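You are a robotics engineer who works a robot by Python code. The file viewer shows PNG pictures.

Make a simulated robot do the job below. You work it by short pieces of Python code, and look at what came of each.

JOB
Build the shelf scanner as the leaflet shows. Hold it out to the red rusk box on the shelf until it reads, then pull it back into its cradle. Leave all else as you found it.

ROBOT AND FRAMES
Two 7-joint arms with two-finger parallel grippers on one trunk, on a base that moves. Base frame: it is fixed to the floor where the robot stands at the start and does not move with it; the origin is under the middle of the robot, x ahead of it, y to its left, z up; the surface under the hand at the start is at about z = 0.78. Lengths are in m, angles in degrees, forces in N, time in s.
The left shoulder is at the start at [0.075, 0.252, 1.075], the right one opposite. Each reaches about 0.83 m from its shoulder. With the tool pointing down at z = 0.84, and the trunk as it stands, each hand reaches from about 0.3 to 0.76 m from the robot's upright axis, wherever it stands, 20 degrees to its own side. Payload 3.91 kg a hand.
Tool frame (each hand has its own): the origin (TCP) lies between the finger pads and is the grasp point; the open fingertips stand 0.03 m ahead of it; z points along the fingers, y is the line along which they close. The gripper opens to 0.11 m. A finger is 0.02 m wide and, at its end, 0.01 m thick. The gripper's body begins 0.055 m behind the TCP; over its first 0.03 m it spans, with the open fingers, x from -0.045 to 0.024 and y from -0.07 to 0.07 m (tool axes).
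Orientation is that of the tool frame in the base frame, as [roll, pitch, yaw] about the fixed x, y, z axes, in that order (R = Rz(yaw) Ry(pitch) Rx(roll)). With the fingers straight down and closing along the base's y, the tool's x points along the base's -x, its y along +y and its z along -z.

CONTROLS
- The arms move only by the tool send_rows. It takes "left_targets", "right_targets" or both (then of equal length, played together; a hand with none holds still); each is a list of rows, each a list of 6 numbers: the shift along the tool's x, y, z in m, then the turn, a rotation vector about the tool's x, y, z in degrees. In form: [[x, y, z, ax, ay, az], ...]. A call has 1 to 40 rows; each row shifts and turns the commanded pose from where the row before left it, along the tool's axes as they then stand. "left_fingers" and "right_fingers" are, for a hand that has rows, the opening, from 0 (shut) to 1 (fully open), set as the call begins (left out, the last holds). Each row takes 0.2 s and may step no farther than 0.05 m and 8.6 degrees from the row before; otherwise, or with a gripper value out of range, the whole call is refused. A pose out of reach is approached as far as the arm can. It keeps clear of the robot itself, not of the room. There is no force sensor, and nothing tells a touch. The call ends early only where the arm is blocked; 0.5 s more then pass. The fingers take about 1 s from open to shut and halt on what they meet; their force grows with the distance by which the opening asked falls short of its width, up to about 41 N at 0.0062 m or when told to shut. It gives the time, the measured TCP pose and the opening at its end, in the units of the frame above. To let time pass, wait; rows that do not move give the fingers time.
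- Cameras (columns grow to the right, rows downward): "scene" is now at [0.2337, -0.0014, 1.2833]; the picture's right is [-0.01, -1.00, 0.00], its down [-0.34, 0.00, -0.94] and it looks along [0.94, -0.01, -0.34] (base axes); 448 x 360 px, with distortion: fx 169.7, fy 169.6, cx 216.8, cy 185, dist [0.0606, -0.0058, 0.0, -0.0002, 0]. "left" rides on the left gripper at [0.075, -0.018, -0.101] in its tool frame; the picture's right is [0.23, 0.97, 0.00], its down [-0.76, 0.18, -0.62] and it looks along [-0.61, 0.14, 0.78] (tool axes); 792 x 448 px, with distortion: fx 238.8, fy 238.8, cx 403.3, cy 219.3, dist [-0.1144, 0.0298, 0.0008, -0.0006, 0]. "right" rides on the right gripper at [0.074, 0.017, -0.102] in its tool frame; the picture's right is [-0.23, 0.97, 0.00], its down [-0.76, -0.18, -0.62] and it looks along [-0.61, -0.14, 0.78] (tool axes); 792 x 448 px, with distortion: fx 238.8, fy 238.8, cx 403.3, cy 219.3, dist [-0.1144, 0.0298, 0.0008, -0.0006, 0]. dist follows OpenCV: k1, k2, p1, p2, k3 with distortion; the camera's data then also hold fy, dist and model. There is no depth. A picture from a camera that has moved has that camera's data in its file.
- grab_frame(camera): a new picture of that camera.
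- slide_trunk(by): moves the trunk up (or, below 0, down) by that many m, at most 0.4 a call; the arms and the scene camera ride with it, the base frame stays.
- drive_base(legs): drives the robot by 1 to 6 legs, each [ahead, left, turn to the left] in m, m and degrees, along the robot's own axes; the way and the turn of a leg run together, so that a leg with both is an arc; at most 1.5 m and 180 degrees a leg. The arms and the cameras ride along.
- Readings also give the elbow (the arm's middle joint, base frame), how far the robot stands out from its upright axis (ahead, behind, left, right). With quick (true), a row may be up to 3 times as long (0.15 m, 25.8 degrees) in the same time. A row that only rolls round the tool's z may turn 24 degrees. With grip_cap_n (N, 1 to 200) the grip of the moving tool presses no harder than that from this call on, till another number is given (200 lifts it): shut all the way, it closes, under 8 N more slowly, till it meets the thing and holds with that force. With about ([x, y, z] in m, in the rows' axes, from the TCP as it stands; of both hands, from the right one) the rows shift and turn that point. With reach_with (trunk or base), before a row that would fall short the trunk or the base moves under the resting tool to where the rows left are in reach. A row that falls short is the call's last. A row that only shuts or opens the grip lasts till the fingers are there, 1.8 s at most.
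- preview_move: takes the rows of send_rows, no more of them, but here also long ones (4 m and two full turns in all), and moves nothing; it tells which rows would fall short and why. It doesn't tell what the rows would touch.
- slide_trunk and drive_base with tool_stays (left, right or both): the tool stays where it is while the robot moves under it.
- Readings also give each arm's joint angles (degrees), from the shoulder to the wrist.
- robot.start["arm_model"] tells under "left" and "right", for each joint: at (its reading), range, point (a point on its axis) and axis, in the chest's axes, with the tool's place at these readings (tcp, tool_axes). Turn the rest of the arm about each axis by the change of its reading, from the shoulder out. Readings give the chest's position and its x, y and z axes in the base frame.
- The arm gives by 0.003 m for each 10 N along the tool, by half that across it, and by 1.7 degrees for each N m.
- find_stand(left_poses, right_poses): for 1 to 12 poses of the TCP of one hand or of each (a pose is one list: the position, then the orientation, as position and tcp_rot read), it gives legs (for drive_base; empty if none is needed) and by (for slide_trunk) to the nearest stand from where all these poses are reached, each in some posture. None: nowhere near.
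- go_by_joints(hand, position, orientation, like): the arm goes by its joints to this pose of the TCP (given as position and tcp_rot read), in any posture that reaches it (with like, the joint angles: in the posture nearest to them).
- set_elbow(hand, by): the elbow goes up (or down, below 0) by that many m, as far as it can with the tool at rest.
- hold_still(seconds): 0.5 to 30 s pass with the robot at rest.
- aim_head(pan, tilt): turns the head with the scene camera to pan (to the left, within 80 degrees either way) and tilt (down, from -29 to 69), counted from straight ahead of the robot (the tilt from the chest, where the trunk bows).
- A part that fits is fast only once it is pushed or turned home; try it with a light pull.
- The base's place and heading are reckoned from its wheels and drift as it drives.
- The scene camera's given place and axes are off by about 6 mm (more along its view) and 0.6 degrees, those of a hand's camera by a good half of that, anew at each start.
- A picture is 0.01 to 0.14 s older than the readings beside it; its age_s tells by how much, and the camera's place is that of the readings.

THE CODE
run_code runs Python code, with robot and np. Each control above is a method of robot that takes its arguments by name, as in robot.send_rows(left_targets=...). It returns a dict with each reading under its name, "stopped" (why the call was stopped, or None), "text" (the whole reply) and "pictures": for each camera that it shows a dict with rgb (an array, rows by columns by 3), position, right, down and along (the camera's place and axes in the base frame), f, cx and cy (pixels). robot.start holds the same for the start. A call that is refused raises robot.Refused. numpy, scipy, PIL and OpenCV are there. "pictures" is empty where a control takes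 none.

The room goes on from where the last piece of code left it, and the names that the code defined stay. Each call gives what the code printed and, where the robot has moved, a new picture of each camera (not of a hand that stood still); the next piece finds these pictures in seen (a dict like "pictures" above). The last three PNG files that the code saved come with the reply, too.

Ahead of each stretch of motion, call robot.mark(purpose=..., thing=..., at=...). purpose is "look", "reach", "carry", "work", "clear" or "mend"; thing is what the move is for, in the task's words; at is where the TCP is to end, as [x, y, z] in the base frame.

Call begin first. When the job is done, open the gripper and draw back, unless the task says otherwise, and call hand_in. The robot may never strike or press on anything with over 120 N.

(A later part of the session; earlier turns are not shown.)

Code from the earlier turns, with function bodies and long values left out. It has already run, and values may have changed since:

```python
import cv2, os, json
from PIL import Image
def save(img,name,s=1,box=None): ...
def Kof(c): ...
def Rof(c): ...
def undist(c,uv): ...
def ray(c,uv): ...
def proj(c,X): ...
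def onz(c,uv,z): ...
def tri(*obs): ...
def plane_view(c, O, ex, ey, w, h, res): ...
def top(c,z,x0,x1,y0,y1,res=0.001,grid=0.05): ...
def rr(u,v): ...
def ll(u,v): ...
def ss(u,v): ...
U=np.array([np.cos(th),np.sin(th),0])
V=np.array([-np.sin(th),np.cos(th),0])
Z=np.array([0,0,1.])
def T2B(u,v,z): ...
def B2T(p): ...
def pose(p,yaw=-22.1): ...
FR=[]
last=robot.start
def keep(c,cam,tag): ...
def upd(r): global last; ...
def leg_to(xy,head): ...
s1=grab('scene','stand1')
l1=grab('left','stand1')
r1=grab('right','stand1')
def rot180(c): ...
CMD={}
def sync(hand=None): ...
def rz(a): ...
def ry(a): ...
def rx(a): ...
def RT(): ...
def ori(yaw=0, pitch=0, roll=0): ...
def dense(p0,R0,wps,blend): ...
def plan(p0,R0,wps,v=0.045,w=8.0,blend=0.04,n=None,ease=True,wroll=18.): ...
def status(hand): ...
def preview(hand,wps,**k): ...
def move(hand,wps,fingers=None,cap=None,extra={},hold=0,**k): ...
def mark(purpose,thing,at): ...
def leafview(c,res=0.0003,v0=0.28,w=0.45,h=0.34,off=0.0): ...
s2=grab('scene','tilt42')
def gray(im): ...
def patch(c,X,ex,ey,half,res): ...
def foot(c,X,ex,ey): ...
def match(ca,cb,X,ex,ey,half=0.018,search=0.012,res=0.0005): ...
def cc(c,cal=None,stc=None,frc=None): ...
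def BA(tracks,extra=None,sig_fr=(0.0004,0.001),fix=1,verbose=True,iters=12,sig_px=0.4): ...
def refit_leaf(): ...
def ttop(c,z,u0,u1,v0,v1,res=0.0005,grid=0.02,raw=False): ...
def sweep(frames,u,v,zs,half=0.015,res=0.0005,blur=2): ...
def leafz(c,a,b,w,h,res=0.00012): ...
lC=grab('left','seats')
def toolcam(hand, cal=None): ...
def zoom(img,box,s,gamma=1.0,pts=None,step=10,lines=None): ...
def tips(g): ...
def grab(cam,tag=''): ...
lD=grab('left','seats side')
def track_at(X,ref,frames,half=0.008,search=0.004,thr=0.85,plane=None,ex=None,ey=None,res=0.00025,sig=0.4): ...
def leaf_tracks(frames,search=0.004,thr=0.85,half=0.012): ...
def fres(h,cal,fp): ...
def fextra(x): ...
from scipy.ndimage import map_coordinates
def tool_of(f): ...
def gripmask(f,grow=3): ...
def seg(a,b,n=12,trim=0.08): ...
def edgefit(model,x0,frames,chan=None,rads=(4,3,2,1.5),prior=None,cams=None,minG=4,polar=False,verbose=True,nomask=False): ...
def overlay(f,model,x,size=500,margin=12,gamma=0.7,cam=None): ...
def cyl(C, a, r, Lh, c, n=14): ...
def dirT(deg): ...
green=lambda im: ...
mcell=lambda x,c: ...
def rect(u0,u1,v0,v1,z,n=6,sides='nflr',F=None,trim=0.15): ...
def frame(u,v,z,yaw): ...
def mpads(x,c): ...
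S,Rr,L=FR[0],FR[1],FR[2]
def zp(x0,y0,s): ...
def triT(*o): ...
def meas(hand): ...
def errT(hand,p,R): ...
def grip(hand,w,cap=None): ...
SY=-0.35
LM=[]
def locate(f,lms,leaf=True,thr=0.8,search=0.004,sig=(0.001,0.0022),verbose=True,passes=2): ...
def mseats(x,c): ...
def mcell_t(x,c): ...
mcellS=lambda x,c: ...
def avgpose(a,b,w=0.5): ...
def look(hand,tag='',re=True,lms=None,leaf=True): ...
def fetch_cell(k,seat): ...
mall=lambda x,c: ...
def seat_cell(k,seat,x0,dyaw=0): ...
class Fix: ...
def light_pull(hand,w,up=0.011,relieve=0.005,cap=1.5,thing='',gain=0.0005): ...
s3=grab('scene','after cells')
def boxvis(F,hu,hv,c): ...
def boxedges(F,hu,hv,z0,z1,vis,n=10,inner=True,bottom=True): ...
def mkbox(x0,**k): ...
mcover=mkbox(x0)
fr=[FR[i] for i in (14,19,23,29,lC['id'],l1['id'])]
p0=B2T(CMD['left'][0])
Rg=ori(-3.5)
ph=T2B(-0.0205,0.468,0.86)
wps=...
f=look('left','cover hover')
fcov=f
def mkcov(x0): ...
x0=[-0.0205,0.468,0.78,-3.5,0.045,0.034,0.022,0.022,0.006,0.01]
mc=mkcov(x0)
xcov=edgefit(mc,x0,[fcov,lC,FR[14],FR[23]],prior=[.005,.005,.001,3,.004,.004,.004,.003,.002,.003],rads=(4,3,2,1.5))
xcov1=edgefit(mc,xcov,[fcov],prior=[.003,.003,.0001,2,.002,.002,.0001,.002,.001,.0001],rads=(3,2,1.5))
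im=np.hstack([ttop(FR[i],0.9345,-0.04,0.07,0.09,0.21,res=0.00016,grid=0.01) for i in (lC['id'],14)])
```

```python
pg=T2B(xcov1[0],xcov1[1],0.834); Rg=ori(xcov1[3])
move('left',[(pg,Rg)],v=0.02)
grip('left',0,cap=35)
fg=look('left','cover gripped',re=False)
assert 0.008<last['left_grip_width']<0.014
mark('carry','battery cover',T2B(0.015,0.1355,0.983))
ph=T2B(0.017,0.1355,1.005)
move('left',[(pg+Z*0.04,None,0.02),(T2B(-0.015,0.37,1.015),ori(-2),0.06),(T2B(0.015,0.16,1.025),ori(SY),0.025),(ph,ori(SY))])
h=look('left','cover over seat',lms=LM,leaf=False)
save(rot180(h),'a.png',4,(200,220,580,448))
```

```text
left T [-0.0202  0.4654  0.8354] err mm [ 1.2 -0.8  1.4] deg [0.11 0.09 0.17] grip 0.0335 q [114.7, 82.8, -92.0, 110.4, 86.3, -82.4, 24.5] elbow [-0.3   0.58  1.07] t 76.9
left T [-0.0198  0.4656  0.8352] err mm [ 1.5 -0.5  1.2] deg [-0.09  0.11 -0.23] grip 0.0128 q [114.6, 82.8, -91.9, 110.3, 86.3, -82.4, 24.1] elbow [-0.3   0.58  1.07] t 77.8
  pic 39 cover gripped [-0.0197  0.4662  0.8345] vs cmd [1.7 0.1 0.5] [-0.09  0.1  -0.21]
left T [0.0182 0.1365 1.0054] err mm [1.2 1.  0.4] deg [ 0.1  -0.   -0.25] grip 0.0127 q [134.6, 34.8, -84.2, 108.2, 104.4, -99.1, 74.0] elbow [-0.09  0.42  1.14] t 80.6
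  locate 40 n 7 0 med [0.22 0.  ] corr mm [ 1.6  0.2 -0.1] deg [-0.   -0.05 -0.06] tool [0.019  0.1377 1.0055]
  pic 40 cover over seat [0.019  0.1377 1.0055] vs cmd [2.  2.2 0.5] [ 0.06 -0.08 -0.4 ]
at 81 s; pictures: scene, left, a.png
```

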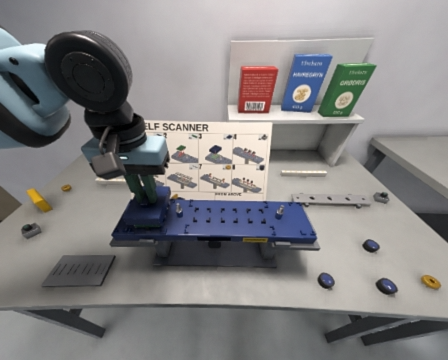

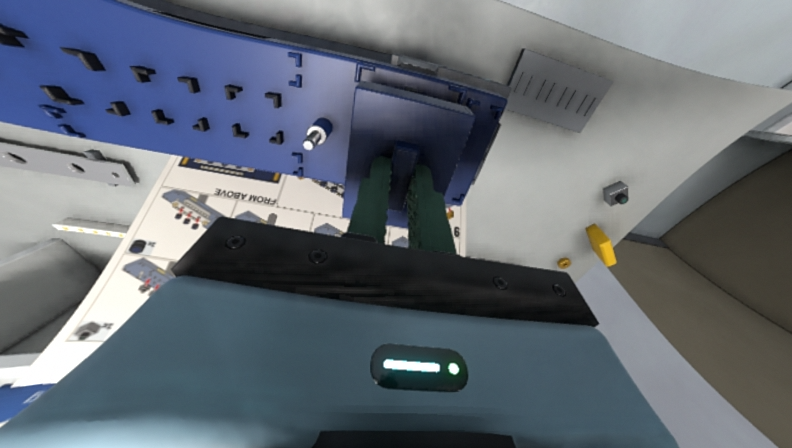

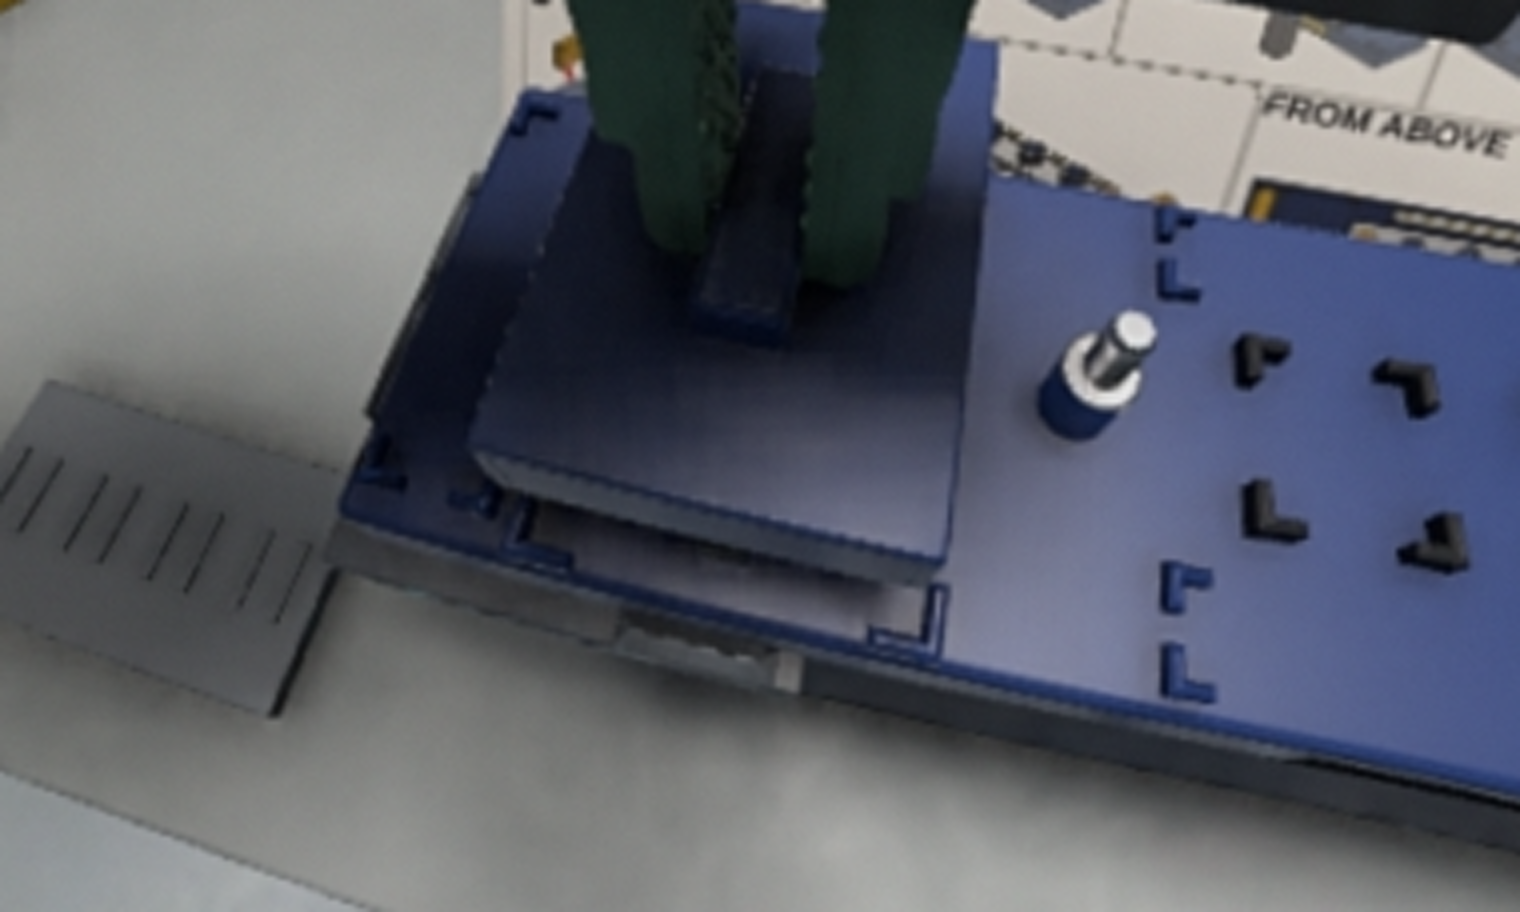

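```python
def rel(f,X,yaw):
    p,R=tool_of(f); return R.T@(X-p), R.T@(RT()@rz(yaw))
def absT(f,r):
    p,R=tool_of(f); Q=RT().T@R@r[1]; return B2T(p+R@r[0]),np.degrees(np.arctan2(Q[1,0],Q[0,0]))
x0=xcov1.copy(); mb=mkbox(x0[:7])
xg=edgefit(mb,x0[:7],[fg],prior=[.003,.003,.001,2,.0003,.0003,.0001],rads=(4,3,2,1.5))
rg=rel(fg,T2B(*xg[:3]),xg[3]); print(rg[0]); pT,yw=absT(h,rg); print(pT,yw)
x0=np.r_[pT,yw,xg[4:7]]; mb2=mkbox(x0)
xh=edgefit(mb2,x0,[h],prior=[.002,.002,.0005,1,.0001,.0001,.0001],rads=(2.5,2,1.5))
print(rel(h,T2B(*xh[:3]),xh[3])[0])
mguide=lambda x,c: rect(-0.0302,0.0602,0.101,0.1703,0.9345,8,trim=0)
Image.fromarray(np.hstack([overlay(fg,mb,xg,size=750,gamma=0.6),overlay(h,lambda x,c:mb2(x,c)+mguide(x,c),xh,size=750,gamma=0.55)])).save('a.png')
```

```text
fit [-0.0207  0.4662  0.7817 -3.3193  0.0442  0.0335  0.0222] n [47] med px 0.21
[ 0.001  -0.      0.0527]
[0.0181 0.1378 0.9528] -0.7830823508663942
fit [ 0.0179  0.1378  0.953  -0.3442  0.0442  0.0334  0.0222] n [44] med px 0.21
[0.0012 0.     0.0525]
at 81 s; pictures: a.png
```

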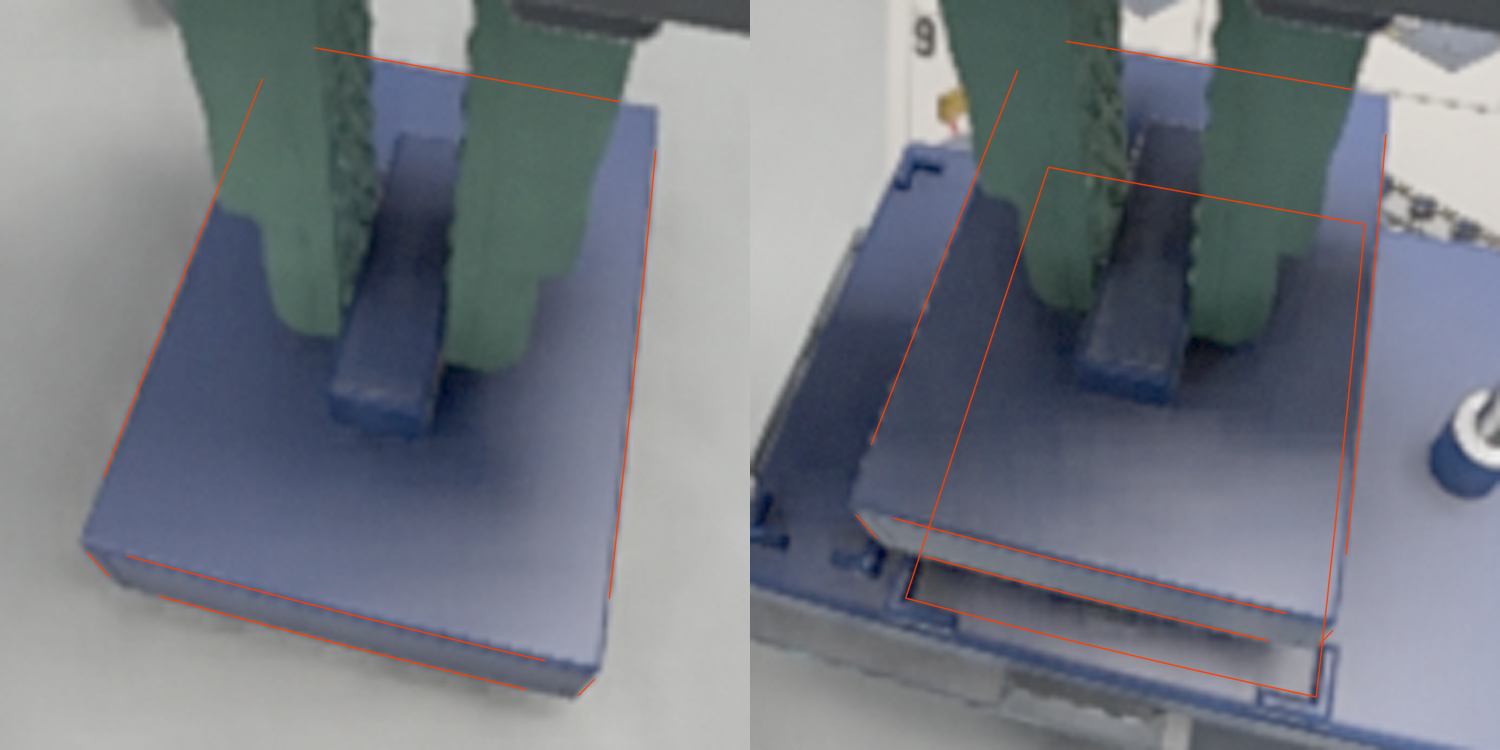

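```python
def tool_for(r,X,yaw):
    R=RT()@rz(yaw)@r[1].T; return X-R@r[0],R
rh=rel(h,T2B(*xh[:3]),-0.55)
# keep the tool upright: use the grip's own level pose
rh=(rh[0],ori(0).T@RT()@rz(0.15))
pe,Re=tool_for(rh,T2B(0.015,0.1356,0.9305),SY)
move('left',[(pe+Z*0.016,Re,0.002),(pe+Z*0.006,Re)],v=0.008)
h2=look('left','cover low',lms=LM,leaf=False)
pT,yw=absT(h2,rh); print(pT,yw)
x0=np.r_[pT,yw,xg[4:7]]; mb2=mkbox(x0)
Image.fromarray(overlay(h2,lambda x,c:mb2(x,c)+mguide(x,c),x0,size=900,gamma=0.55)).save('a.png')
```

```text
left T [0.0136 0.1337 0.9904] err mm [-2.6 -1.9  1.4] deg [0.1 0.1 0.5] grip 0.0127 q [133.2, 34.8, -84.9, 109.7, 103.0, -97.8, 75.6] elbow [-0.09  0.42  1.13] t 81.9
  locate 41 n 7 0 med [0.2 0. ] corr mm [ 1.5 -1.1  1.3] deg [-0.08 -0.08 -0.14] tool [0.0156 0.1341 0.9904]
  pic 41 cover low [0.0156 0.1341 0.9904] vs cmd [-0.5 -1.5  1.4] [ 0.03 -0.12  0.26]
[0.0146 0.1341 0.9379] -0.09018748760958045
at 82 s; pictures: scene, left, a.png
```

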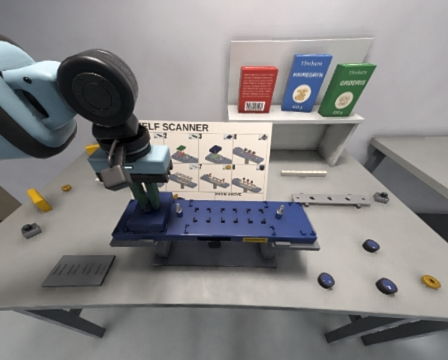

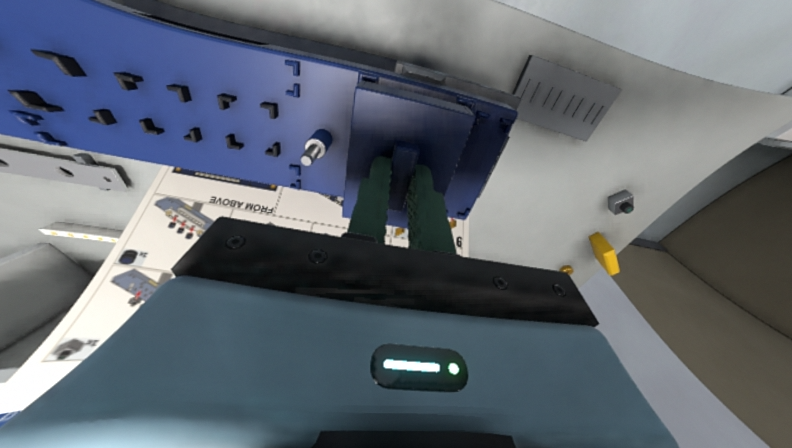

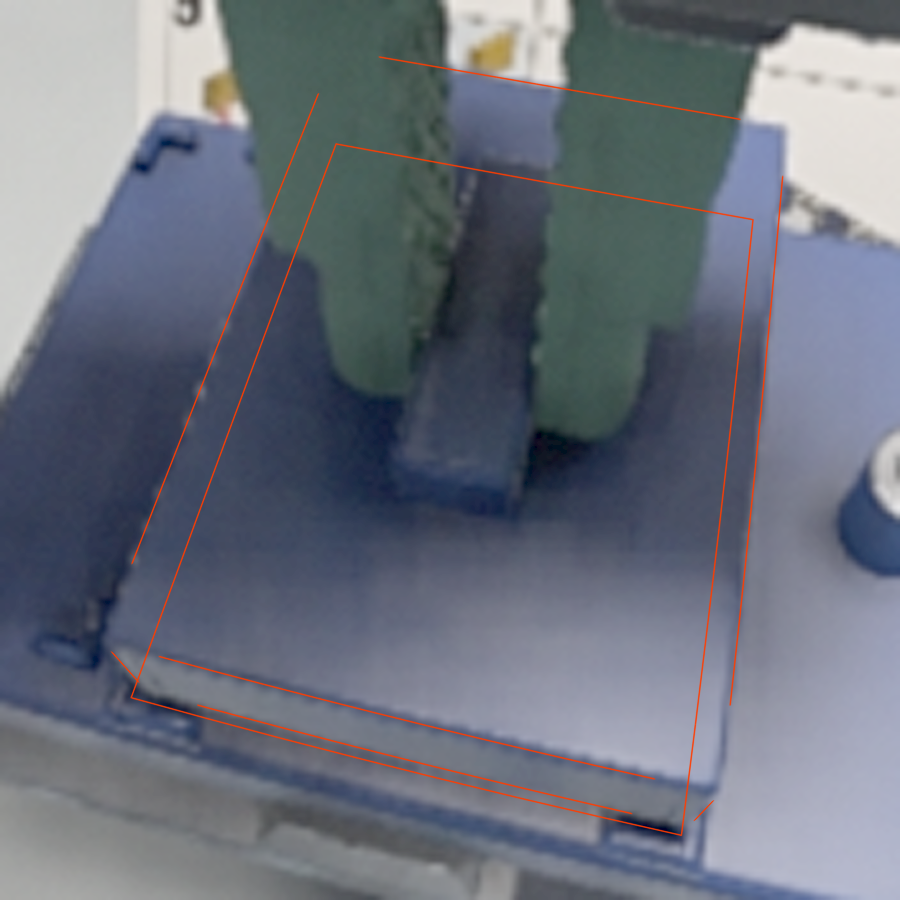

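```python
mark('work','push battery cover home',pe)
move('left',[(pe+Z*0.0055,Re,0.001),(pe-Z*0.002,Re)],v=0.003,hold=1)
h3=look('left','cover down',lms=LM,leaf=False,re=False)
pT,yw=absT(h3,rh); print(pT,yw)
x0=np.r_[pT,yw,xg[4:7]]; mb2=mkbox(x0)
Image.fromarray(overlay(h3,lambda x,c:mb2(x,c)+mguide(x,c),x0,size=900,gamma=0.55)).save('a.png')
```

```text
left T [0.014  0.1351 0.9852] err mm [-2.2 -0.5  4.2] deg [-0.1  0.1  0. ] grip 0.0127 q [132.4, 35.2, -85.1, 110.0, 102.3, -97.2, 75.0] elbow [-0.09  0.42  1.13] t 83.1
  locate 42 n 7 0 med [0.3 0. ] corr mm [ 2.1 -0.4  0.7] deg [-0.06 -0.06 -0.06] tool [0.0156 0.1355 0.9838]
  pic 42 cover down [0.0156 0.1355 0.9838] vs cmd [-0.5 -0.1  2.8] [-0.2   0.   -0.13]
[0.0145 0.1353 0.9313] -0.4803300508735775
at 83 s; pictures: scene, left, a.png
```

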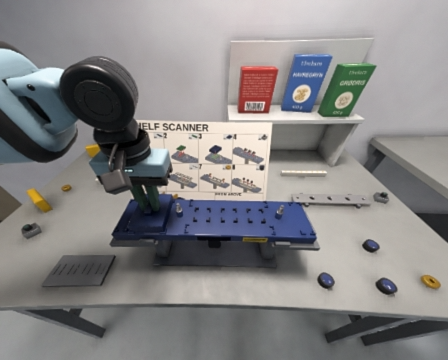

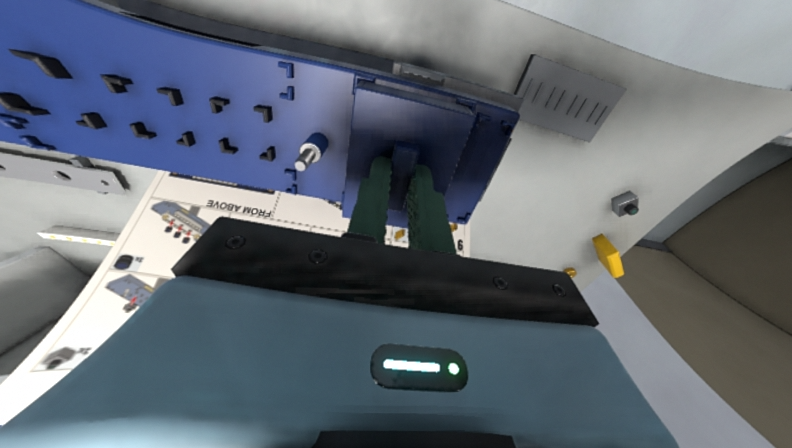

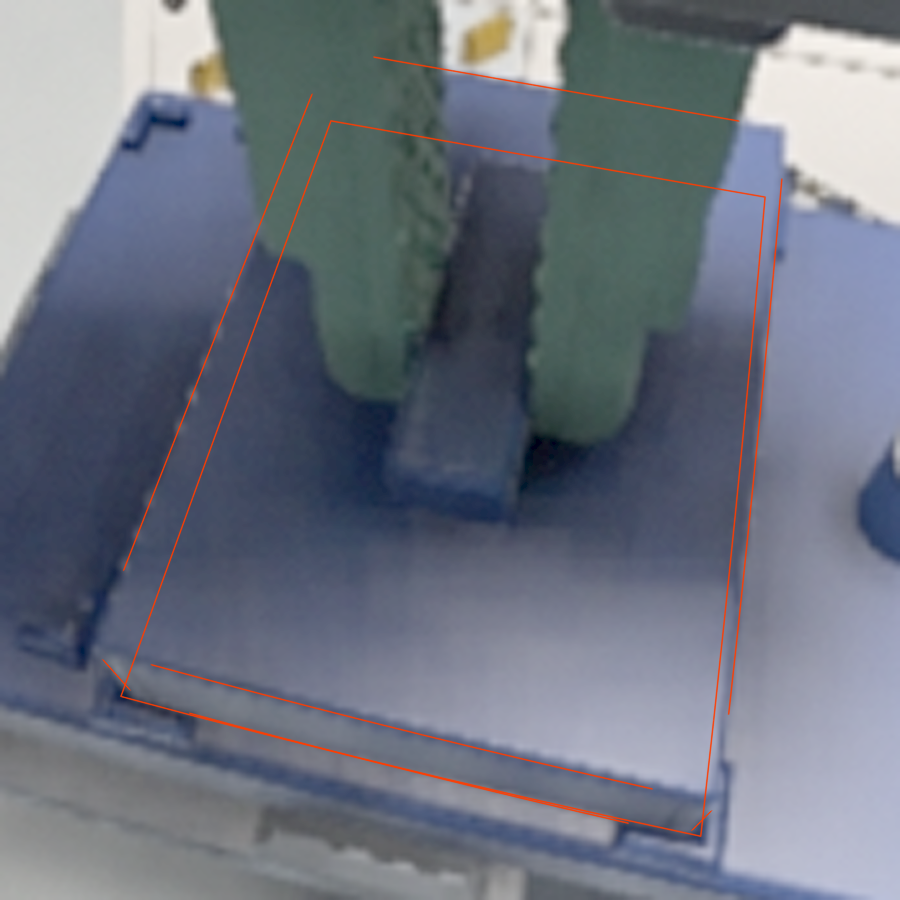

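```python
def press(hand,extra,lms,hold=2):
    move(hand,[(CMD[hand][0]-Z*extra,None)],v=0.004,hold=hold)
    f=look(hand,'pushed',re=False,lms=lms,leaf=False)
    d=(0.5*(meas(hand)[0]+tool_of(f)[0])-CMD[hand][0])[2]
    return f,d
def pull(hand,d,thing,lms,up=0.014,cap=1.3):
    w=last[hand+'_grip_width']
    mark('clear','light pull and let go of '+thing,CMD[hand][0]+Z*(d+up))
    move(hand,[(CMD[hand][0]+Z*(d-0.001),None)],v=0.008)
    move(hand,[(CMD[hand][0],None)],fingers=max(w-0.003,0)/0.11,cap=cap,hold=1)
    move(hand,[(CMD[hand][0]+Z*up,None)],v=0.005)
    return look(hand,'pulled',lms=lms,leaf=False)
h4,d=press('left',0.005,LM); print(absT(h4,rh),d)
h5=pull('left',d,'battery cover',LM)
x0=np.r_[0.015,0.1356,0.9305,SY,xg[4:7]]; mb2=mkbox(x0)
Image.fromarray(np.hstack([overlay(q,mb2,x0,size=750,gamma=0.55) for q in (h4,h5)])).save('a.png')
```

```text
left T [0.014  0.1351 0.9851] err mm [-2.2 -0.5  9.1] deg [-0.1  0.1  0. ] grip 0.0127 q [132.2, 35.2, -85.0, 109.9, 102.2, -97.3, 74.9] elbow [-0.09  0.42  1.13] t 84.0
  locate 43 n 7 0 med [0.32 0.  ] corr mm [ 2.2 -0.4  0.7] deg [-0.06 -0.06 -0.06] tool [0.0156 0.1355 0.9838]
  pic 43 pushed [0.0156 0.1355 0.9838] vs cmd [-0.5 -0.1  7.8] [-0.2  -0.01 -0.13]
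(array([0.0145, 0.1353, 0.9313]), np.float64(-0.4812341669679646)) 0.008437959742858103
left T [0.0155 0.1349 0.9842] err mm [-0.7 -0.7  0.8] deg [-0.1  0.1 -0.1] grip 0.0127 q [132.3, 35.2, -84.9, 109.9, 102.2, -97.4, 74.9] elbow [-0.09  0.42  1.13] t 84.6
left T [0.0159 0.135  0.9842] err mm [-0.3 -0.6  0.8] deg [-0.1  0.1 -0.2] grip 0.0138 q [132.2, 35.1, -84.9, 109.8, 102.2, -97.4, 74.8] elbow [-0.09  0.42  1.13] t 85.4
left T [0.0163 0.1353 0.9967] err mm [ 0.1 -0.3 -0.7] deg [-0.1  0.2 -0.2] grip 0.014 q [133.3, 34.9, -84.9, 109.1, 103.4, -97.8, 74.5] elbow [-0.09  0.42  1.14] t 86.6
  locate 44 n 7 0 med [0.34 0.  ] corr mm [-1.   0.2 -2.4] deg [-0.    0.07 -0.07] tool [0.0156 0.1355 0.9929]
  pic 44 pulled [0.0156 0.1355 0.9929] vs cmd [-0.6 -0.  -4.6] [-0.24  0.18 -0.27]
at 87 s; pictures: scene, left, a.png
```

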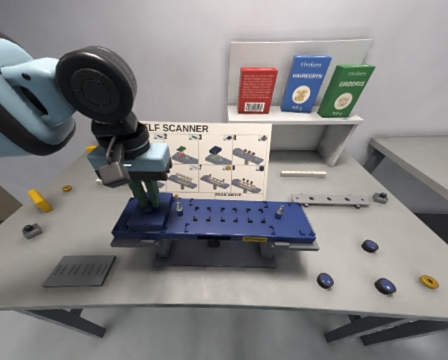

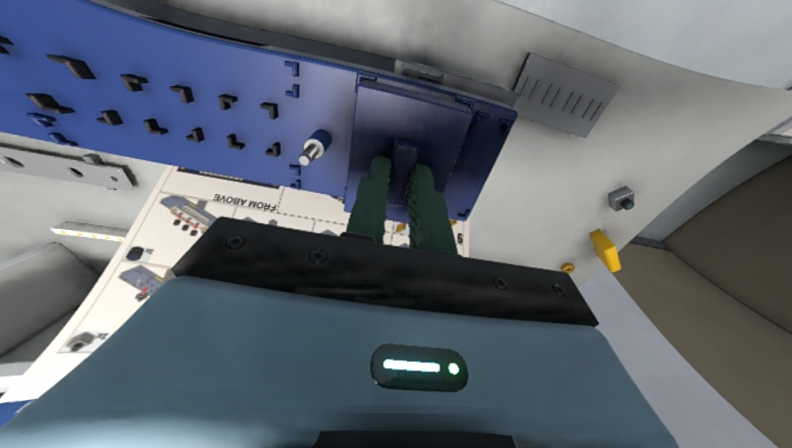

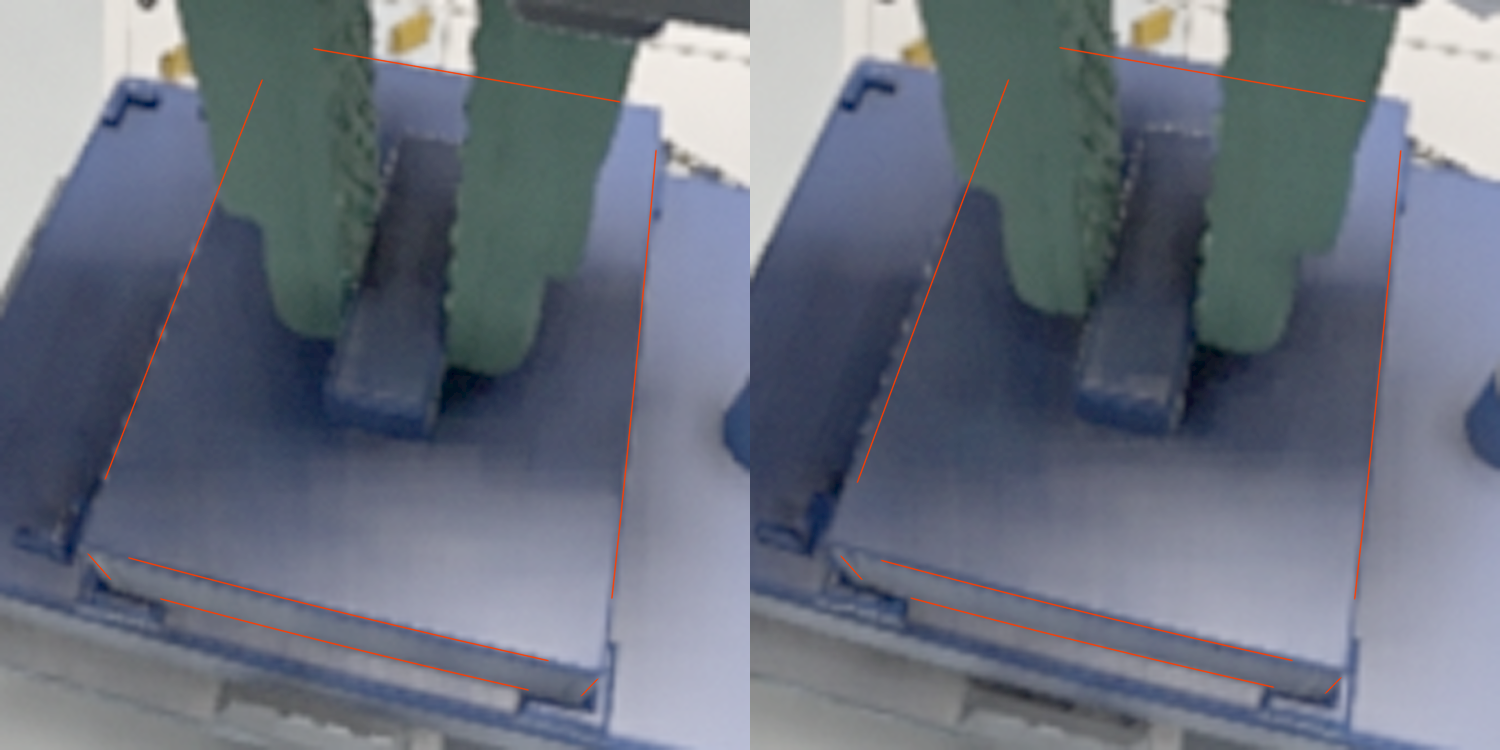

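```python
mark('clear','set the scanner down and let go of the battery cover',T2B(0.0156,0.1355,1.0))
CMD['left']=(CMD['left'][0]+Z*0.004,CMD['left'][1])
move('left',[(CMD['left'][0]-Z*0.009,None)],v=0.004)
grip('left',0.04,cap=30)
h6=look('left','cover released',lms=LM,leaf=False)
s4=grab('scene','after cover'); locate(s4,[],leaf=True,sig=(0.003,0.004))
for u,v in [(0.014,0.03),(0.014,-0.035),(0.014,-0.095),(-0.022,-0.19),(-0.03,-0.085)]:
    X=T2B(u,v,0.933); uv,sc=match(cc(s2),cc(s4),X,-V,-U,half=0.02,search=0.006); print(np.round((B2T(onz(cc(s4),uv,0.933))-B2T(X))*1e3,1),round(sc,2))
ims=[]
for i in (14,lC['id'],23,40):
    q=proj(cc(FR[i]),T2B(0.058,0.53,0.79)).astype(int); ims.append(zoom(FR[i],(q[0]-25,q[1]-25,q[0]+25,q[1]+25),7,0.7,step=0)[::-1,::-1])
Image.fromarray(np.vstack([np.hstack(ims),np.hstack([cv2.resize(ttop(FR[i],0.796,0.02,0.1,0.49,0.57,res=0.0002,grid=0.01),(350,350)) for i in (14,lC['id'],23,40)])])).save('a.png')
Image.fromarray(overlay(h6,mb2,x0,size=750,gamma=0.55)).save('b.png')
```

```text
left T [0.0145 0.1349 0.9907] err mm [-1.1 -0.7  2.8] deg [ 0.24 -0.18  0.07] grip 0.014 q [132.6, 35.1, -85.2, 109.6, 102.6, -97.4, 74.8] elbow [-0.09  0.42  1.13] t 87.8
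left T [0.0154 0.135  0.9881] err mm [-0.1 -0.5  0.2] deg [ 0.24 -0.18  0.07] grip 0.0398 q [132.5, 35.1, -85.3, 109.8, 102.4, -97.2, 74.8] elbow [-0.09  0.42  1.13] t 88.6
  locate 45 n 7 0 med [0.16 0.  ] corr mm [ 1.2 -0.1  0.7] deg [-0.04 -0.05 -0.05] tool [0.0158 0.1354 0.9876]
  pic 45 cover released [0.0158 0.1354 0.9876] vs cmd [ 0.2 -0.1 -0.2] [ 0.08 -0.28  0.05]
  locate 46 n 0 76 med [0.   0.12] corr mm [-0.2 -0.2  0.1] deg [-0.03 -0.    0.03] tool 
[-0.1  1.4  0. ] 0.96
[-0.1  1.4  0. ] 0.99
[0.2 1.5 0. ] 0.99
[0.5 0.9 0. ] 0.99
[-0.   1.2  0. ] 0.99
at 89 s; pictures: scene, left, a.png, b.png
```

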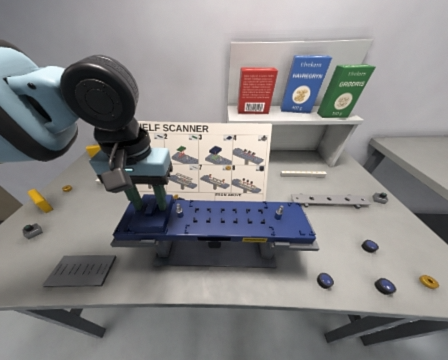

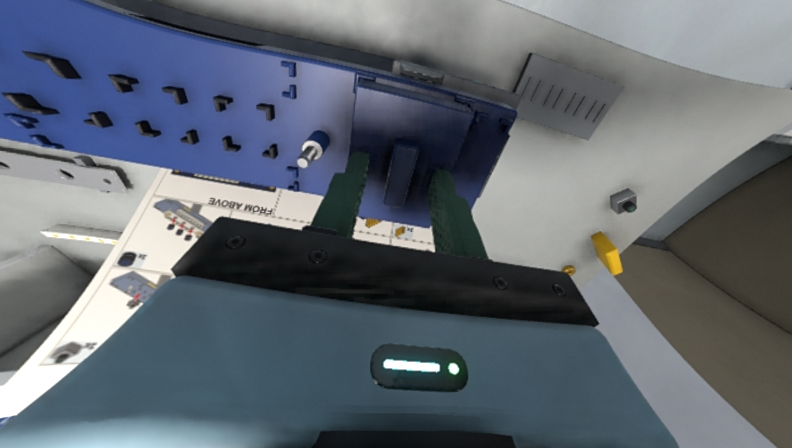

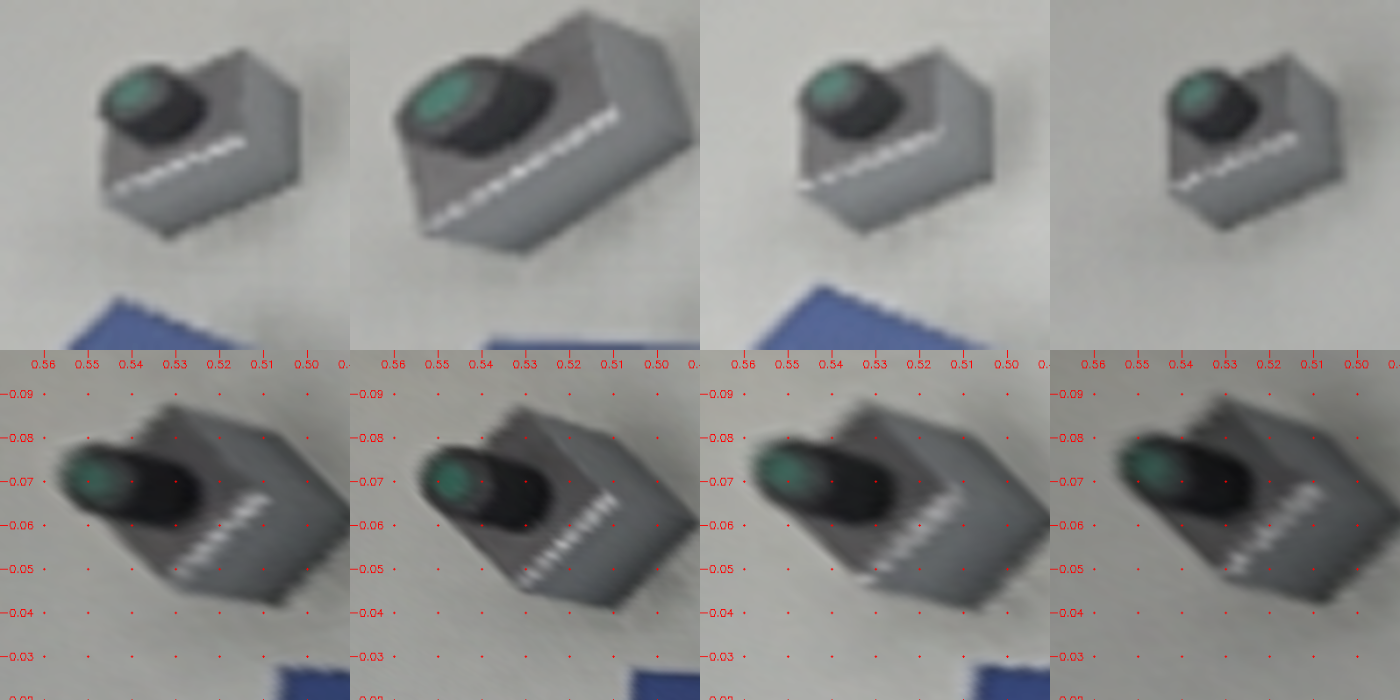

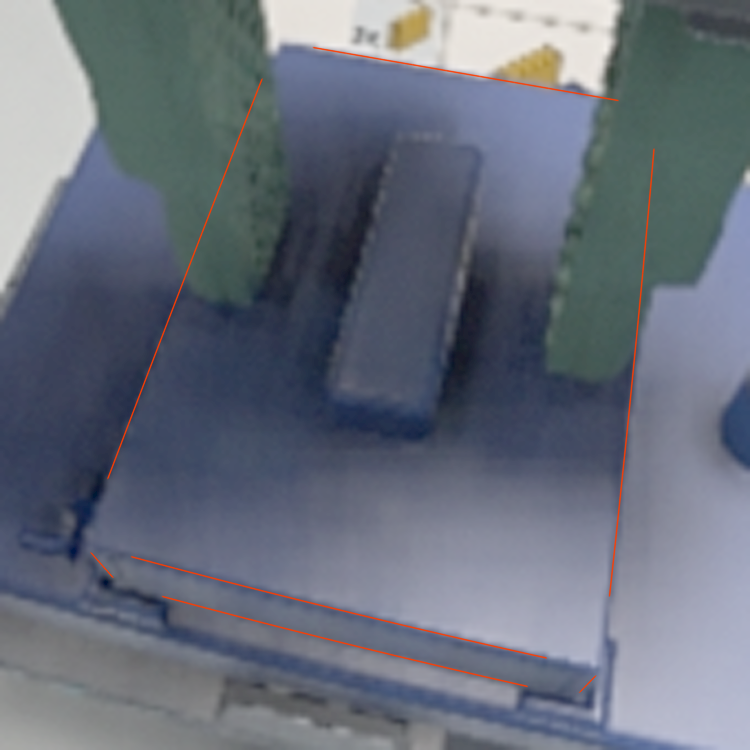

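```python
BE=[(0,1),(1,3),(3,2),(2,0),(4,5),(5,7),(7,6),(6,4),(0,4),(1,5),(2,6),(3,7)]
def sbox(F,a0,a1,b0,b1,z0,z1):
    return (np.array([F(a,b,z) for z in(z0,z1) for a in(a0,a1) for b in(b0,b1)]),BE)
def scyl(F,a,b,r,z0,z1,n=24,r1=None):
    ph=np.arange(n)*2*np.pi/n; r1=r if r1 is None else r1
    O=F(a,b,0);ex=F(a+1,b,0)-O;ey=F(a,b+1,0)-O;ez=F(a,b,1)-O
    ring=np.cos(ph)[:,None]*ex+np.sin(ph)[:,None]*ey
    Vv=np.r_[O+r*ring+z0*ez,O+r1*ring+z1*ez]
    return (Vv,[(i,(i+1)%n) for i in range(n)]+[(n+i,n+(i+1)%n) for i in range(n)]+[(i,n+i) for i in range(n)])
def silmodel(solids,x0,occl=None,step=2.0,groups=None):
    cache={}
    def m(x,c):
        key=c['id']; So=solids(x)
        if key not in cache:
            S0=solids(x0); qs=[proj(c,v) for v,e in S0]; good=[np.isfinite(q).all() for q in qs]
            hulls=[cv2.convexHull(q.astype(np.float32)) if g else None for q,g in zip(qs,good)]
            oh=[]
            for v,e in (occl or []):
                q=proj(c,v)
                if np.isfinite(q).all(): oh.append(cv2.convexHull(q.astype(np.float32)))
            runs=[]
            for k,(v,ed) in enumerate(S0):
                if not good[k]: continue
                q=qs[k]
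                for i,j in ed:
                    Lp=np.linalg.norm(q[i]-q[j]); mid=(q[i]+q[j])/2
                    if Lp<0.3 or cv2.pointPolygonTest(hulls[k],tuple(map(float,mid)),True)>0.03+Lp*Lp*4e-4: continue
                    n=max(1,int(Lp/step)); ts=(np.arange(n)+0.5)/n
                    if len(ed)==12 and n>3: ts=ts[1:-1] if n>6 else ts
                    for t in ts:
                        pt=tuple(map(float,q[i]*(1-t)+q[j]*t))
                        if any(cv2.pointPolygonTest(hulls[o],pt,True)>0.1 for o in range(len(S0)) if o!=k and good[o] and (groups is None or groups[o]>=groups[k])): continue
                        if any(cv2.pointPolygonTest(hh,pt,True)>-1 for hh in oh): continue
                        runs.append((k,i,j,t,0.2/n))
            cache[key]=runs
        return [np.array([So[k][0][i]*(1-s)+So[k][0][j]*s for s in (t-d,t+d)]) for k,i,j,t,d in cache[key]]
    return m
# faster edgefit for many tiny polylines
def projall(c,ls):
    n=np.cumsum([len(l) for l in ls])[:-1]; return np.split(proj(c,np.concatenate(ls)),n)
def edgefit(model,x0,frames,chan=None,rads=(4,3,2,1.5),prior=None,cams=None,minG=4,verbose=True,nomask=False,xp=None):
    from scipy.ndimage import spline_filter
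    x=np.array(x0,float); xp=np.array(x0 if xp is None else xp,float); CCs=cams or [cc(f) for f in frames]; IM=[]
    for f in frames:
        im=f['rgb'].astype(np.float32); im=im if chan is None else chan(im)[...,None]
        IM.append([spline_filter(im[...,k],3,mode='nearest') for k in range(im.shape[2])])
    MS=[gripmask(f,1)*(0 if nomask else 1) for f in frames]
    for rad in rads:
        data=[]
        for c,im,ms in zip(CCs,IM,MS):
            l3=model(x,c)
            if not l3: data.append(None); continue
            ls=projall(c,l3)
            q=np.concatenate(ls); t=np.concatenate([np.gradient(l,axis=0) for l in ls]); t/=np.linalg.norm(t,axis=1,keepdims=True)+1e-12
            n=np.stack([-t[:,1],t[:,0]],1); H,W=ms.shape
            ok=np.isfinite(q).all(1)&np.isfinite(n).all(1); q=np.nan_to_num(q); n=np.nan_to_num(n); t=np.nan_to_num(t)
            ok&=(q[:,0]>2)&(q[:,1]>2)&(q[:,0]<W-3)&(q[:,1]<H-3)
            ok&=ms[np.clip(q[:,1],0,H-1).astype(int),np.clip(q[:,0],0,W-1).astype(int)]==0
            s=np.arange(-rad-0.5,rad+0.51,0.125); pr=0
            for dt in(-0.7,0,0.7):
                Q=q[:,None]+n[:,None]*s[None,:,None]+t[:,None]*dt
                pr=pr+np.stack([map_coordinates(k,[Q[...,1],Q[...,0]],order=3,mode='nearest',prefilter=False) for k in im],2)/3
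            G=np.linalg.norm(pr[:,8:]-pr[:,:-8],axis=2); sm=s[4:-4]
            k=(G*np.exp(-0.5*(sm/(rad*1.5))**2)).argmax(1)
            for _ in range(6):
                kk=np.clip(k[:,None]+[-1,0,1],0,len(sm)-1); k=kk[np.arange(len(k)),np.take_along_axis(G,kk,1).argmax(1)]
            g=G[np.arange(len(k)),k]; ok&=(g>minG)&(k>0)&(k<len(sm)-1)
            data.append((q+n*sm[k][:,None],n,ok))
        pw=np.array(prior)
        def res(y):
            x=xp+y*pw; o=[]
            for c,d in zip(CCs,data):
                if d is None: continue
                q=proj(c,np.concatenate(model(x,c))); o.append(np.nan_to_num(((q-d[0])*d[1]).sum(1))[d[2]]/0.3)
            return np.concatenate(o)
        y=(x-xp)/pw
        for it in range(4):
            e=res(y); J=np.stack([(res(y+np.eye(len(y))[j]*1e-2)-e)/1e-2 for j in range(len(y))],1)
            for _ in range(5 if it else 1):
                w=1/(1+(e/(1.5 if rad<=2 else 4))**2)/max(1,len(e)/40)
                dy=-np.linalg.solve((J.T*w)@J+np.eye(len(y)),(J.T*w)@e+y); y=y+dy; e=e+J@dy
            if np.abs(dy).max()<1e-3: break
        x=xp+y*pw
    if verbose: print('fit',np.round(x,4),'n',[int(d[2].sum()) for d in data if d is not None],'med px',round(float(np.median(np.abs(e))*0.3),2))
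    return x
def sclips(x,seats=(0,1,2)):
    F=frame(x[0],x[1],x[2],x[3]); o=[]
    for k in seats:
        b=-k*x[4]
        for sa in(1,-1):
            for sb in(1,-1):
                o.append(sbox(F,sa*x[5],sa*(x[5]+x[6]),b+sb*(x[5]+x[6]-x[7]),b+sb*(x[5]+x[6]),0,x[8]))
                o.append(sbox(F,sa*(x[5]+x[6]-x[7]),sa*(x[5]+x[6]),b+sb*x[5],b+sb*(x[5]+x[6]),0,x[8]))
    return o
x0=[0.0145,0.0255,0.9305,-0.35,0.06,0.0145,0.003,0.009,0.008]
fr=[lC,FR[14],FR[23],FR[29],FR[45],l1,r1]
mcl=silmodel(sclips,x0)
Image.fromarray(np.hstack([overlay(q,silmodel(lambda x:sclips(x,(0,)),x0),x0,size=500,gamma=0.6) for q in (lC,FR[14],FR[45])])).save('a.png')
```

```text
at 89 s; pictures: a.png
```

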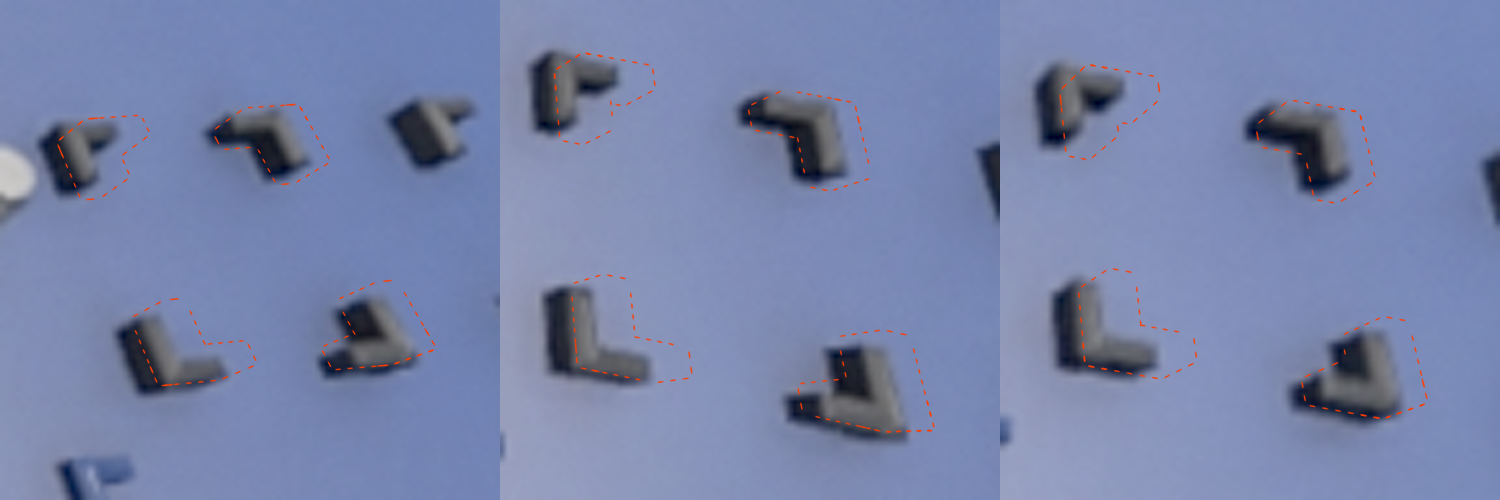

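```python
blue=lambda im: 3*(im[...,2]-(im[...,0]+im[...,1])/2)
fr=[lC,FR[14],l1,L,r1,Rr]
x0=[0.0142,0.0282,0.9305,-0.35,0.06,0.015,0.0027,0.008,0.006]
for it in range(2):
    x0=edgefit(silmodel(sclips,x0),x0,fr,prior=[.002,.002,.0003,.5,.001,.001,.001,.002,.002],rads=(3,2,1.5))
XCL=x0; mcl=silmodel(sclips,x0)
def spost(x):
    F=frame(x[0],x[1],0.9305,0); return [scyl(F,0,0,x[2],0,x[3]),scyl(F,0,0,x[4],x[3],x[5])]
xs=[0.015,0.0775,0.007,0.022,0.004,0.04]
for it in range(2): xs=edgefit(silmodel(spost,xs),xs,[lC,FR[14],FR[15],l1,r1,Rr],prior=[.002,.002,.001,.003,.001,.003],rads=(4,3,2,1.5))
XP1=xs
xs=np.array(xs); xs[:2]=[0.0138,-0.1415]
xs=edgefit(silmodel(spost,xs),xs,[l1,L,s1,S,s2],prior=[.002,.002,.0001,.0001,.0001,.0001],rads=(3,2,1.5)); XP2=xs
Image.fromarray(np.vstack([np.hstack([overlay(q,mcl,XCL,size=500,gamma=0.6) for q in (lC,FR[14],FR[45])]),np.hstack([overlay(q,silmodel(spost,xx),xx,size=500,gamma=0.6) for q,xx in ((lC,XP1),(FR[45],XP1),(l1,XP2))])])).save('a.png')
```

```text
fit [ 0.0143  0.0272  0.9296 -0.4654  0.0598  0.0155  0.0029  0.0088  0.0058] n [693, 670, 328, 274, 258, 247] med px 0.25
fit [ 0.0144  0.0271  0.9292 -0.4607  0.0599  0.0155  0.0028  0.0087  0.006 ] n [716, 709, 334, 312, 262, 254] med px 0.24
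fit [0.0145 0.0776 0.0069 0.0169 0.0029 0.0371] n [118, 109, 123, 80, 88, 85] med px 0.27
fit [0.0146 0.0775 0.0069 0.0164 0.0029 0.037 ] n [94, 102, 101, 82, 101, 86] med px 0.31
fit [ 0.0124 -0.143   0.0069  0.0164  0.0029  0.037 ] n [87, 87, 91, 93, 70] med px 0.24
at 89 s; pictures: a.png
```

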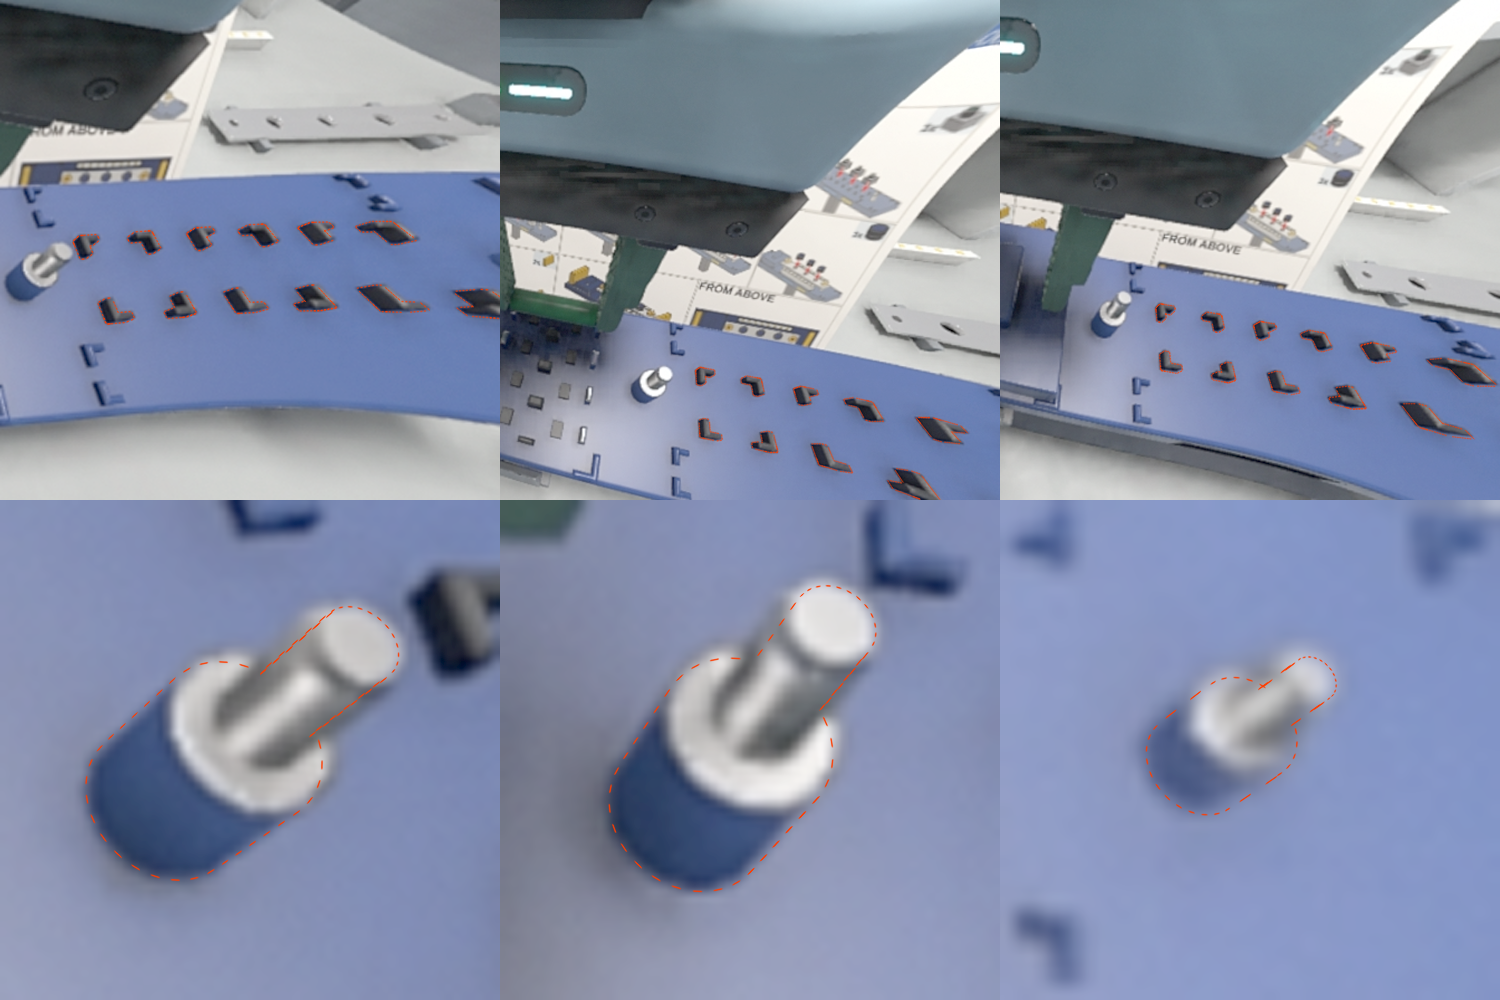

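```python
SY=-0.45; ZB=0.930
SC=frame(0.0139,-0.0328,ZB,SY)
def sens_solids(x):
    F=frame(*x[:4]); return [sbox(F,-x[4],x[4],-x[5],x[5],0,x[6]),scyl(F,0,0,x[7],x[6],x[8])]
fr=[FR[14],lC,FR[23],FR[40],l1,FR[45]]
xs=[0.064,0.527,0.7815,-43,0.0145,0.0145,0.016,0.008,0.027]
for it in range(2): xs=edgefit(silmodel(sens_solids,xs),xs,fr,prior=[.005,.005,.0005,6,.002,.002,.003,.002,.003],rads=(4,3,2,1.5))
XS1=xs
Image.fromarray(np.hstack([overlay(q,silmodel(sens_solids,xs),xs,size=370,gamma=0.7) for q in fr[:4]])).save('a.png')
def Lguide(F,a,b,sa,sb,la,lb,t,h):
    # inner corner at (a,b); the part lies toward (-sa,-sb)
    return [sbox(F,a,a+sa*t,b+sb*t,b-sb*lb,0,h),sbox(F,a+sa*t,a-sa*la,b,b+sb*t,0,h)]
def sbarg(x):
    o=[]
    for ac in (-x[0],x[0]):
        for sa in(1,-1):
            for sb in(1,-1): o+=Lguide(SC,ac+sa*x[1],sb*x[2],sa,sb,x[3],x[4],x[5],x[6])
    return o
xb=[0.036,0.0075,0.089,0.004,0.005,0.0025,0.004]
for it in range(2): xb=edgefit(silmodel(sbarg,xb),xb,[lC,FR[14],FR[15],l1,r1],prior=[.002,.001,.002,.001,.001,.0005,.001],rads=(2.5,2,1.5))
XBG=xb
def sbumpg(x,which=(0,1)):
    o=[]
    for k in which:
        bc=x[k]
        for sa in(1,-1):
            for sb in(1,-1): o+=Lguide(SC,sa*x[2],bc+sb*x[3],sa,sb,x[4],x[4],x[5],x[6])
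    return o
xq=[0.223,-0.161,0.040,0.010,0.006,0.0025,0.004]
for it in range(2): xq=edgefit(silmodel(sbumpg,xq),xq,[lC,FR[14],lD,l1,r1,Rr],prior=[.002,.002,.001,.001,.001,.0005,.001],rads=(2.5,2,1.5))
XQG=xq
def ovbox(f,ms,box,s,gamma=0.6):
    c=cc(f); ls=[]
    for m,x in ms:
        l=m(x,c)
        if l: ls+=projall(c,l)
    im=zoom(f,box,s,gamma,step=0,lines=ls); return im if f['cam']=='scene' else im[::-1,::-1]
Image.fromarray(ovbox(lC,[(silmodel(sbarg,xb),xb),(silmodel(sbumpg,xq),xq)],(200,25,490,195),5)).save('b.png')
```

```text
fit [  0.0652   0.5261   0.7814 -44.2377   0.0151   0.0149   0.0186   0.0079   0.03  ] n [88, 102, 82, 76, 48, 70] med px 0.25
fit [  0.0652   0.526    0.7813 -44.456    0.0151   0.0147   0.019    0.0078   0.0303] n [92, 106, 90, 80, 54, 74] med px 0.25
fit [0.036  0.0074 0.0904 0.0049 0.0049 0.003  0.0023] n [267, 166, 137, 167, 141] med px 0.28
fit [0.036  0.0074 0.0906 0.0048 0.0051 0.0031 0.0023] n [279, 225, 203, 195, 146] med px 0.26
fit [ 0.2227 -0.159   0.0404  0.0105  0.006   0.0029  0.0028] n [190, 162, 98, 175, 184, 164] med px 0.31
fit [ 0.2227 -0.1588  0.0404  0.0105  0.006   0.0029  0.0023] n [217, 189, 109, 178, 189, 171] med px 0.31
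at 89 s; pictures: a.png, b.png
```

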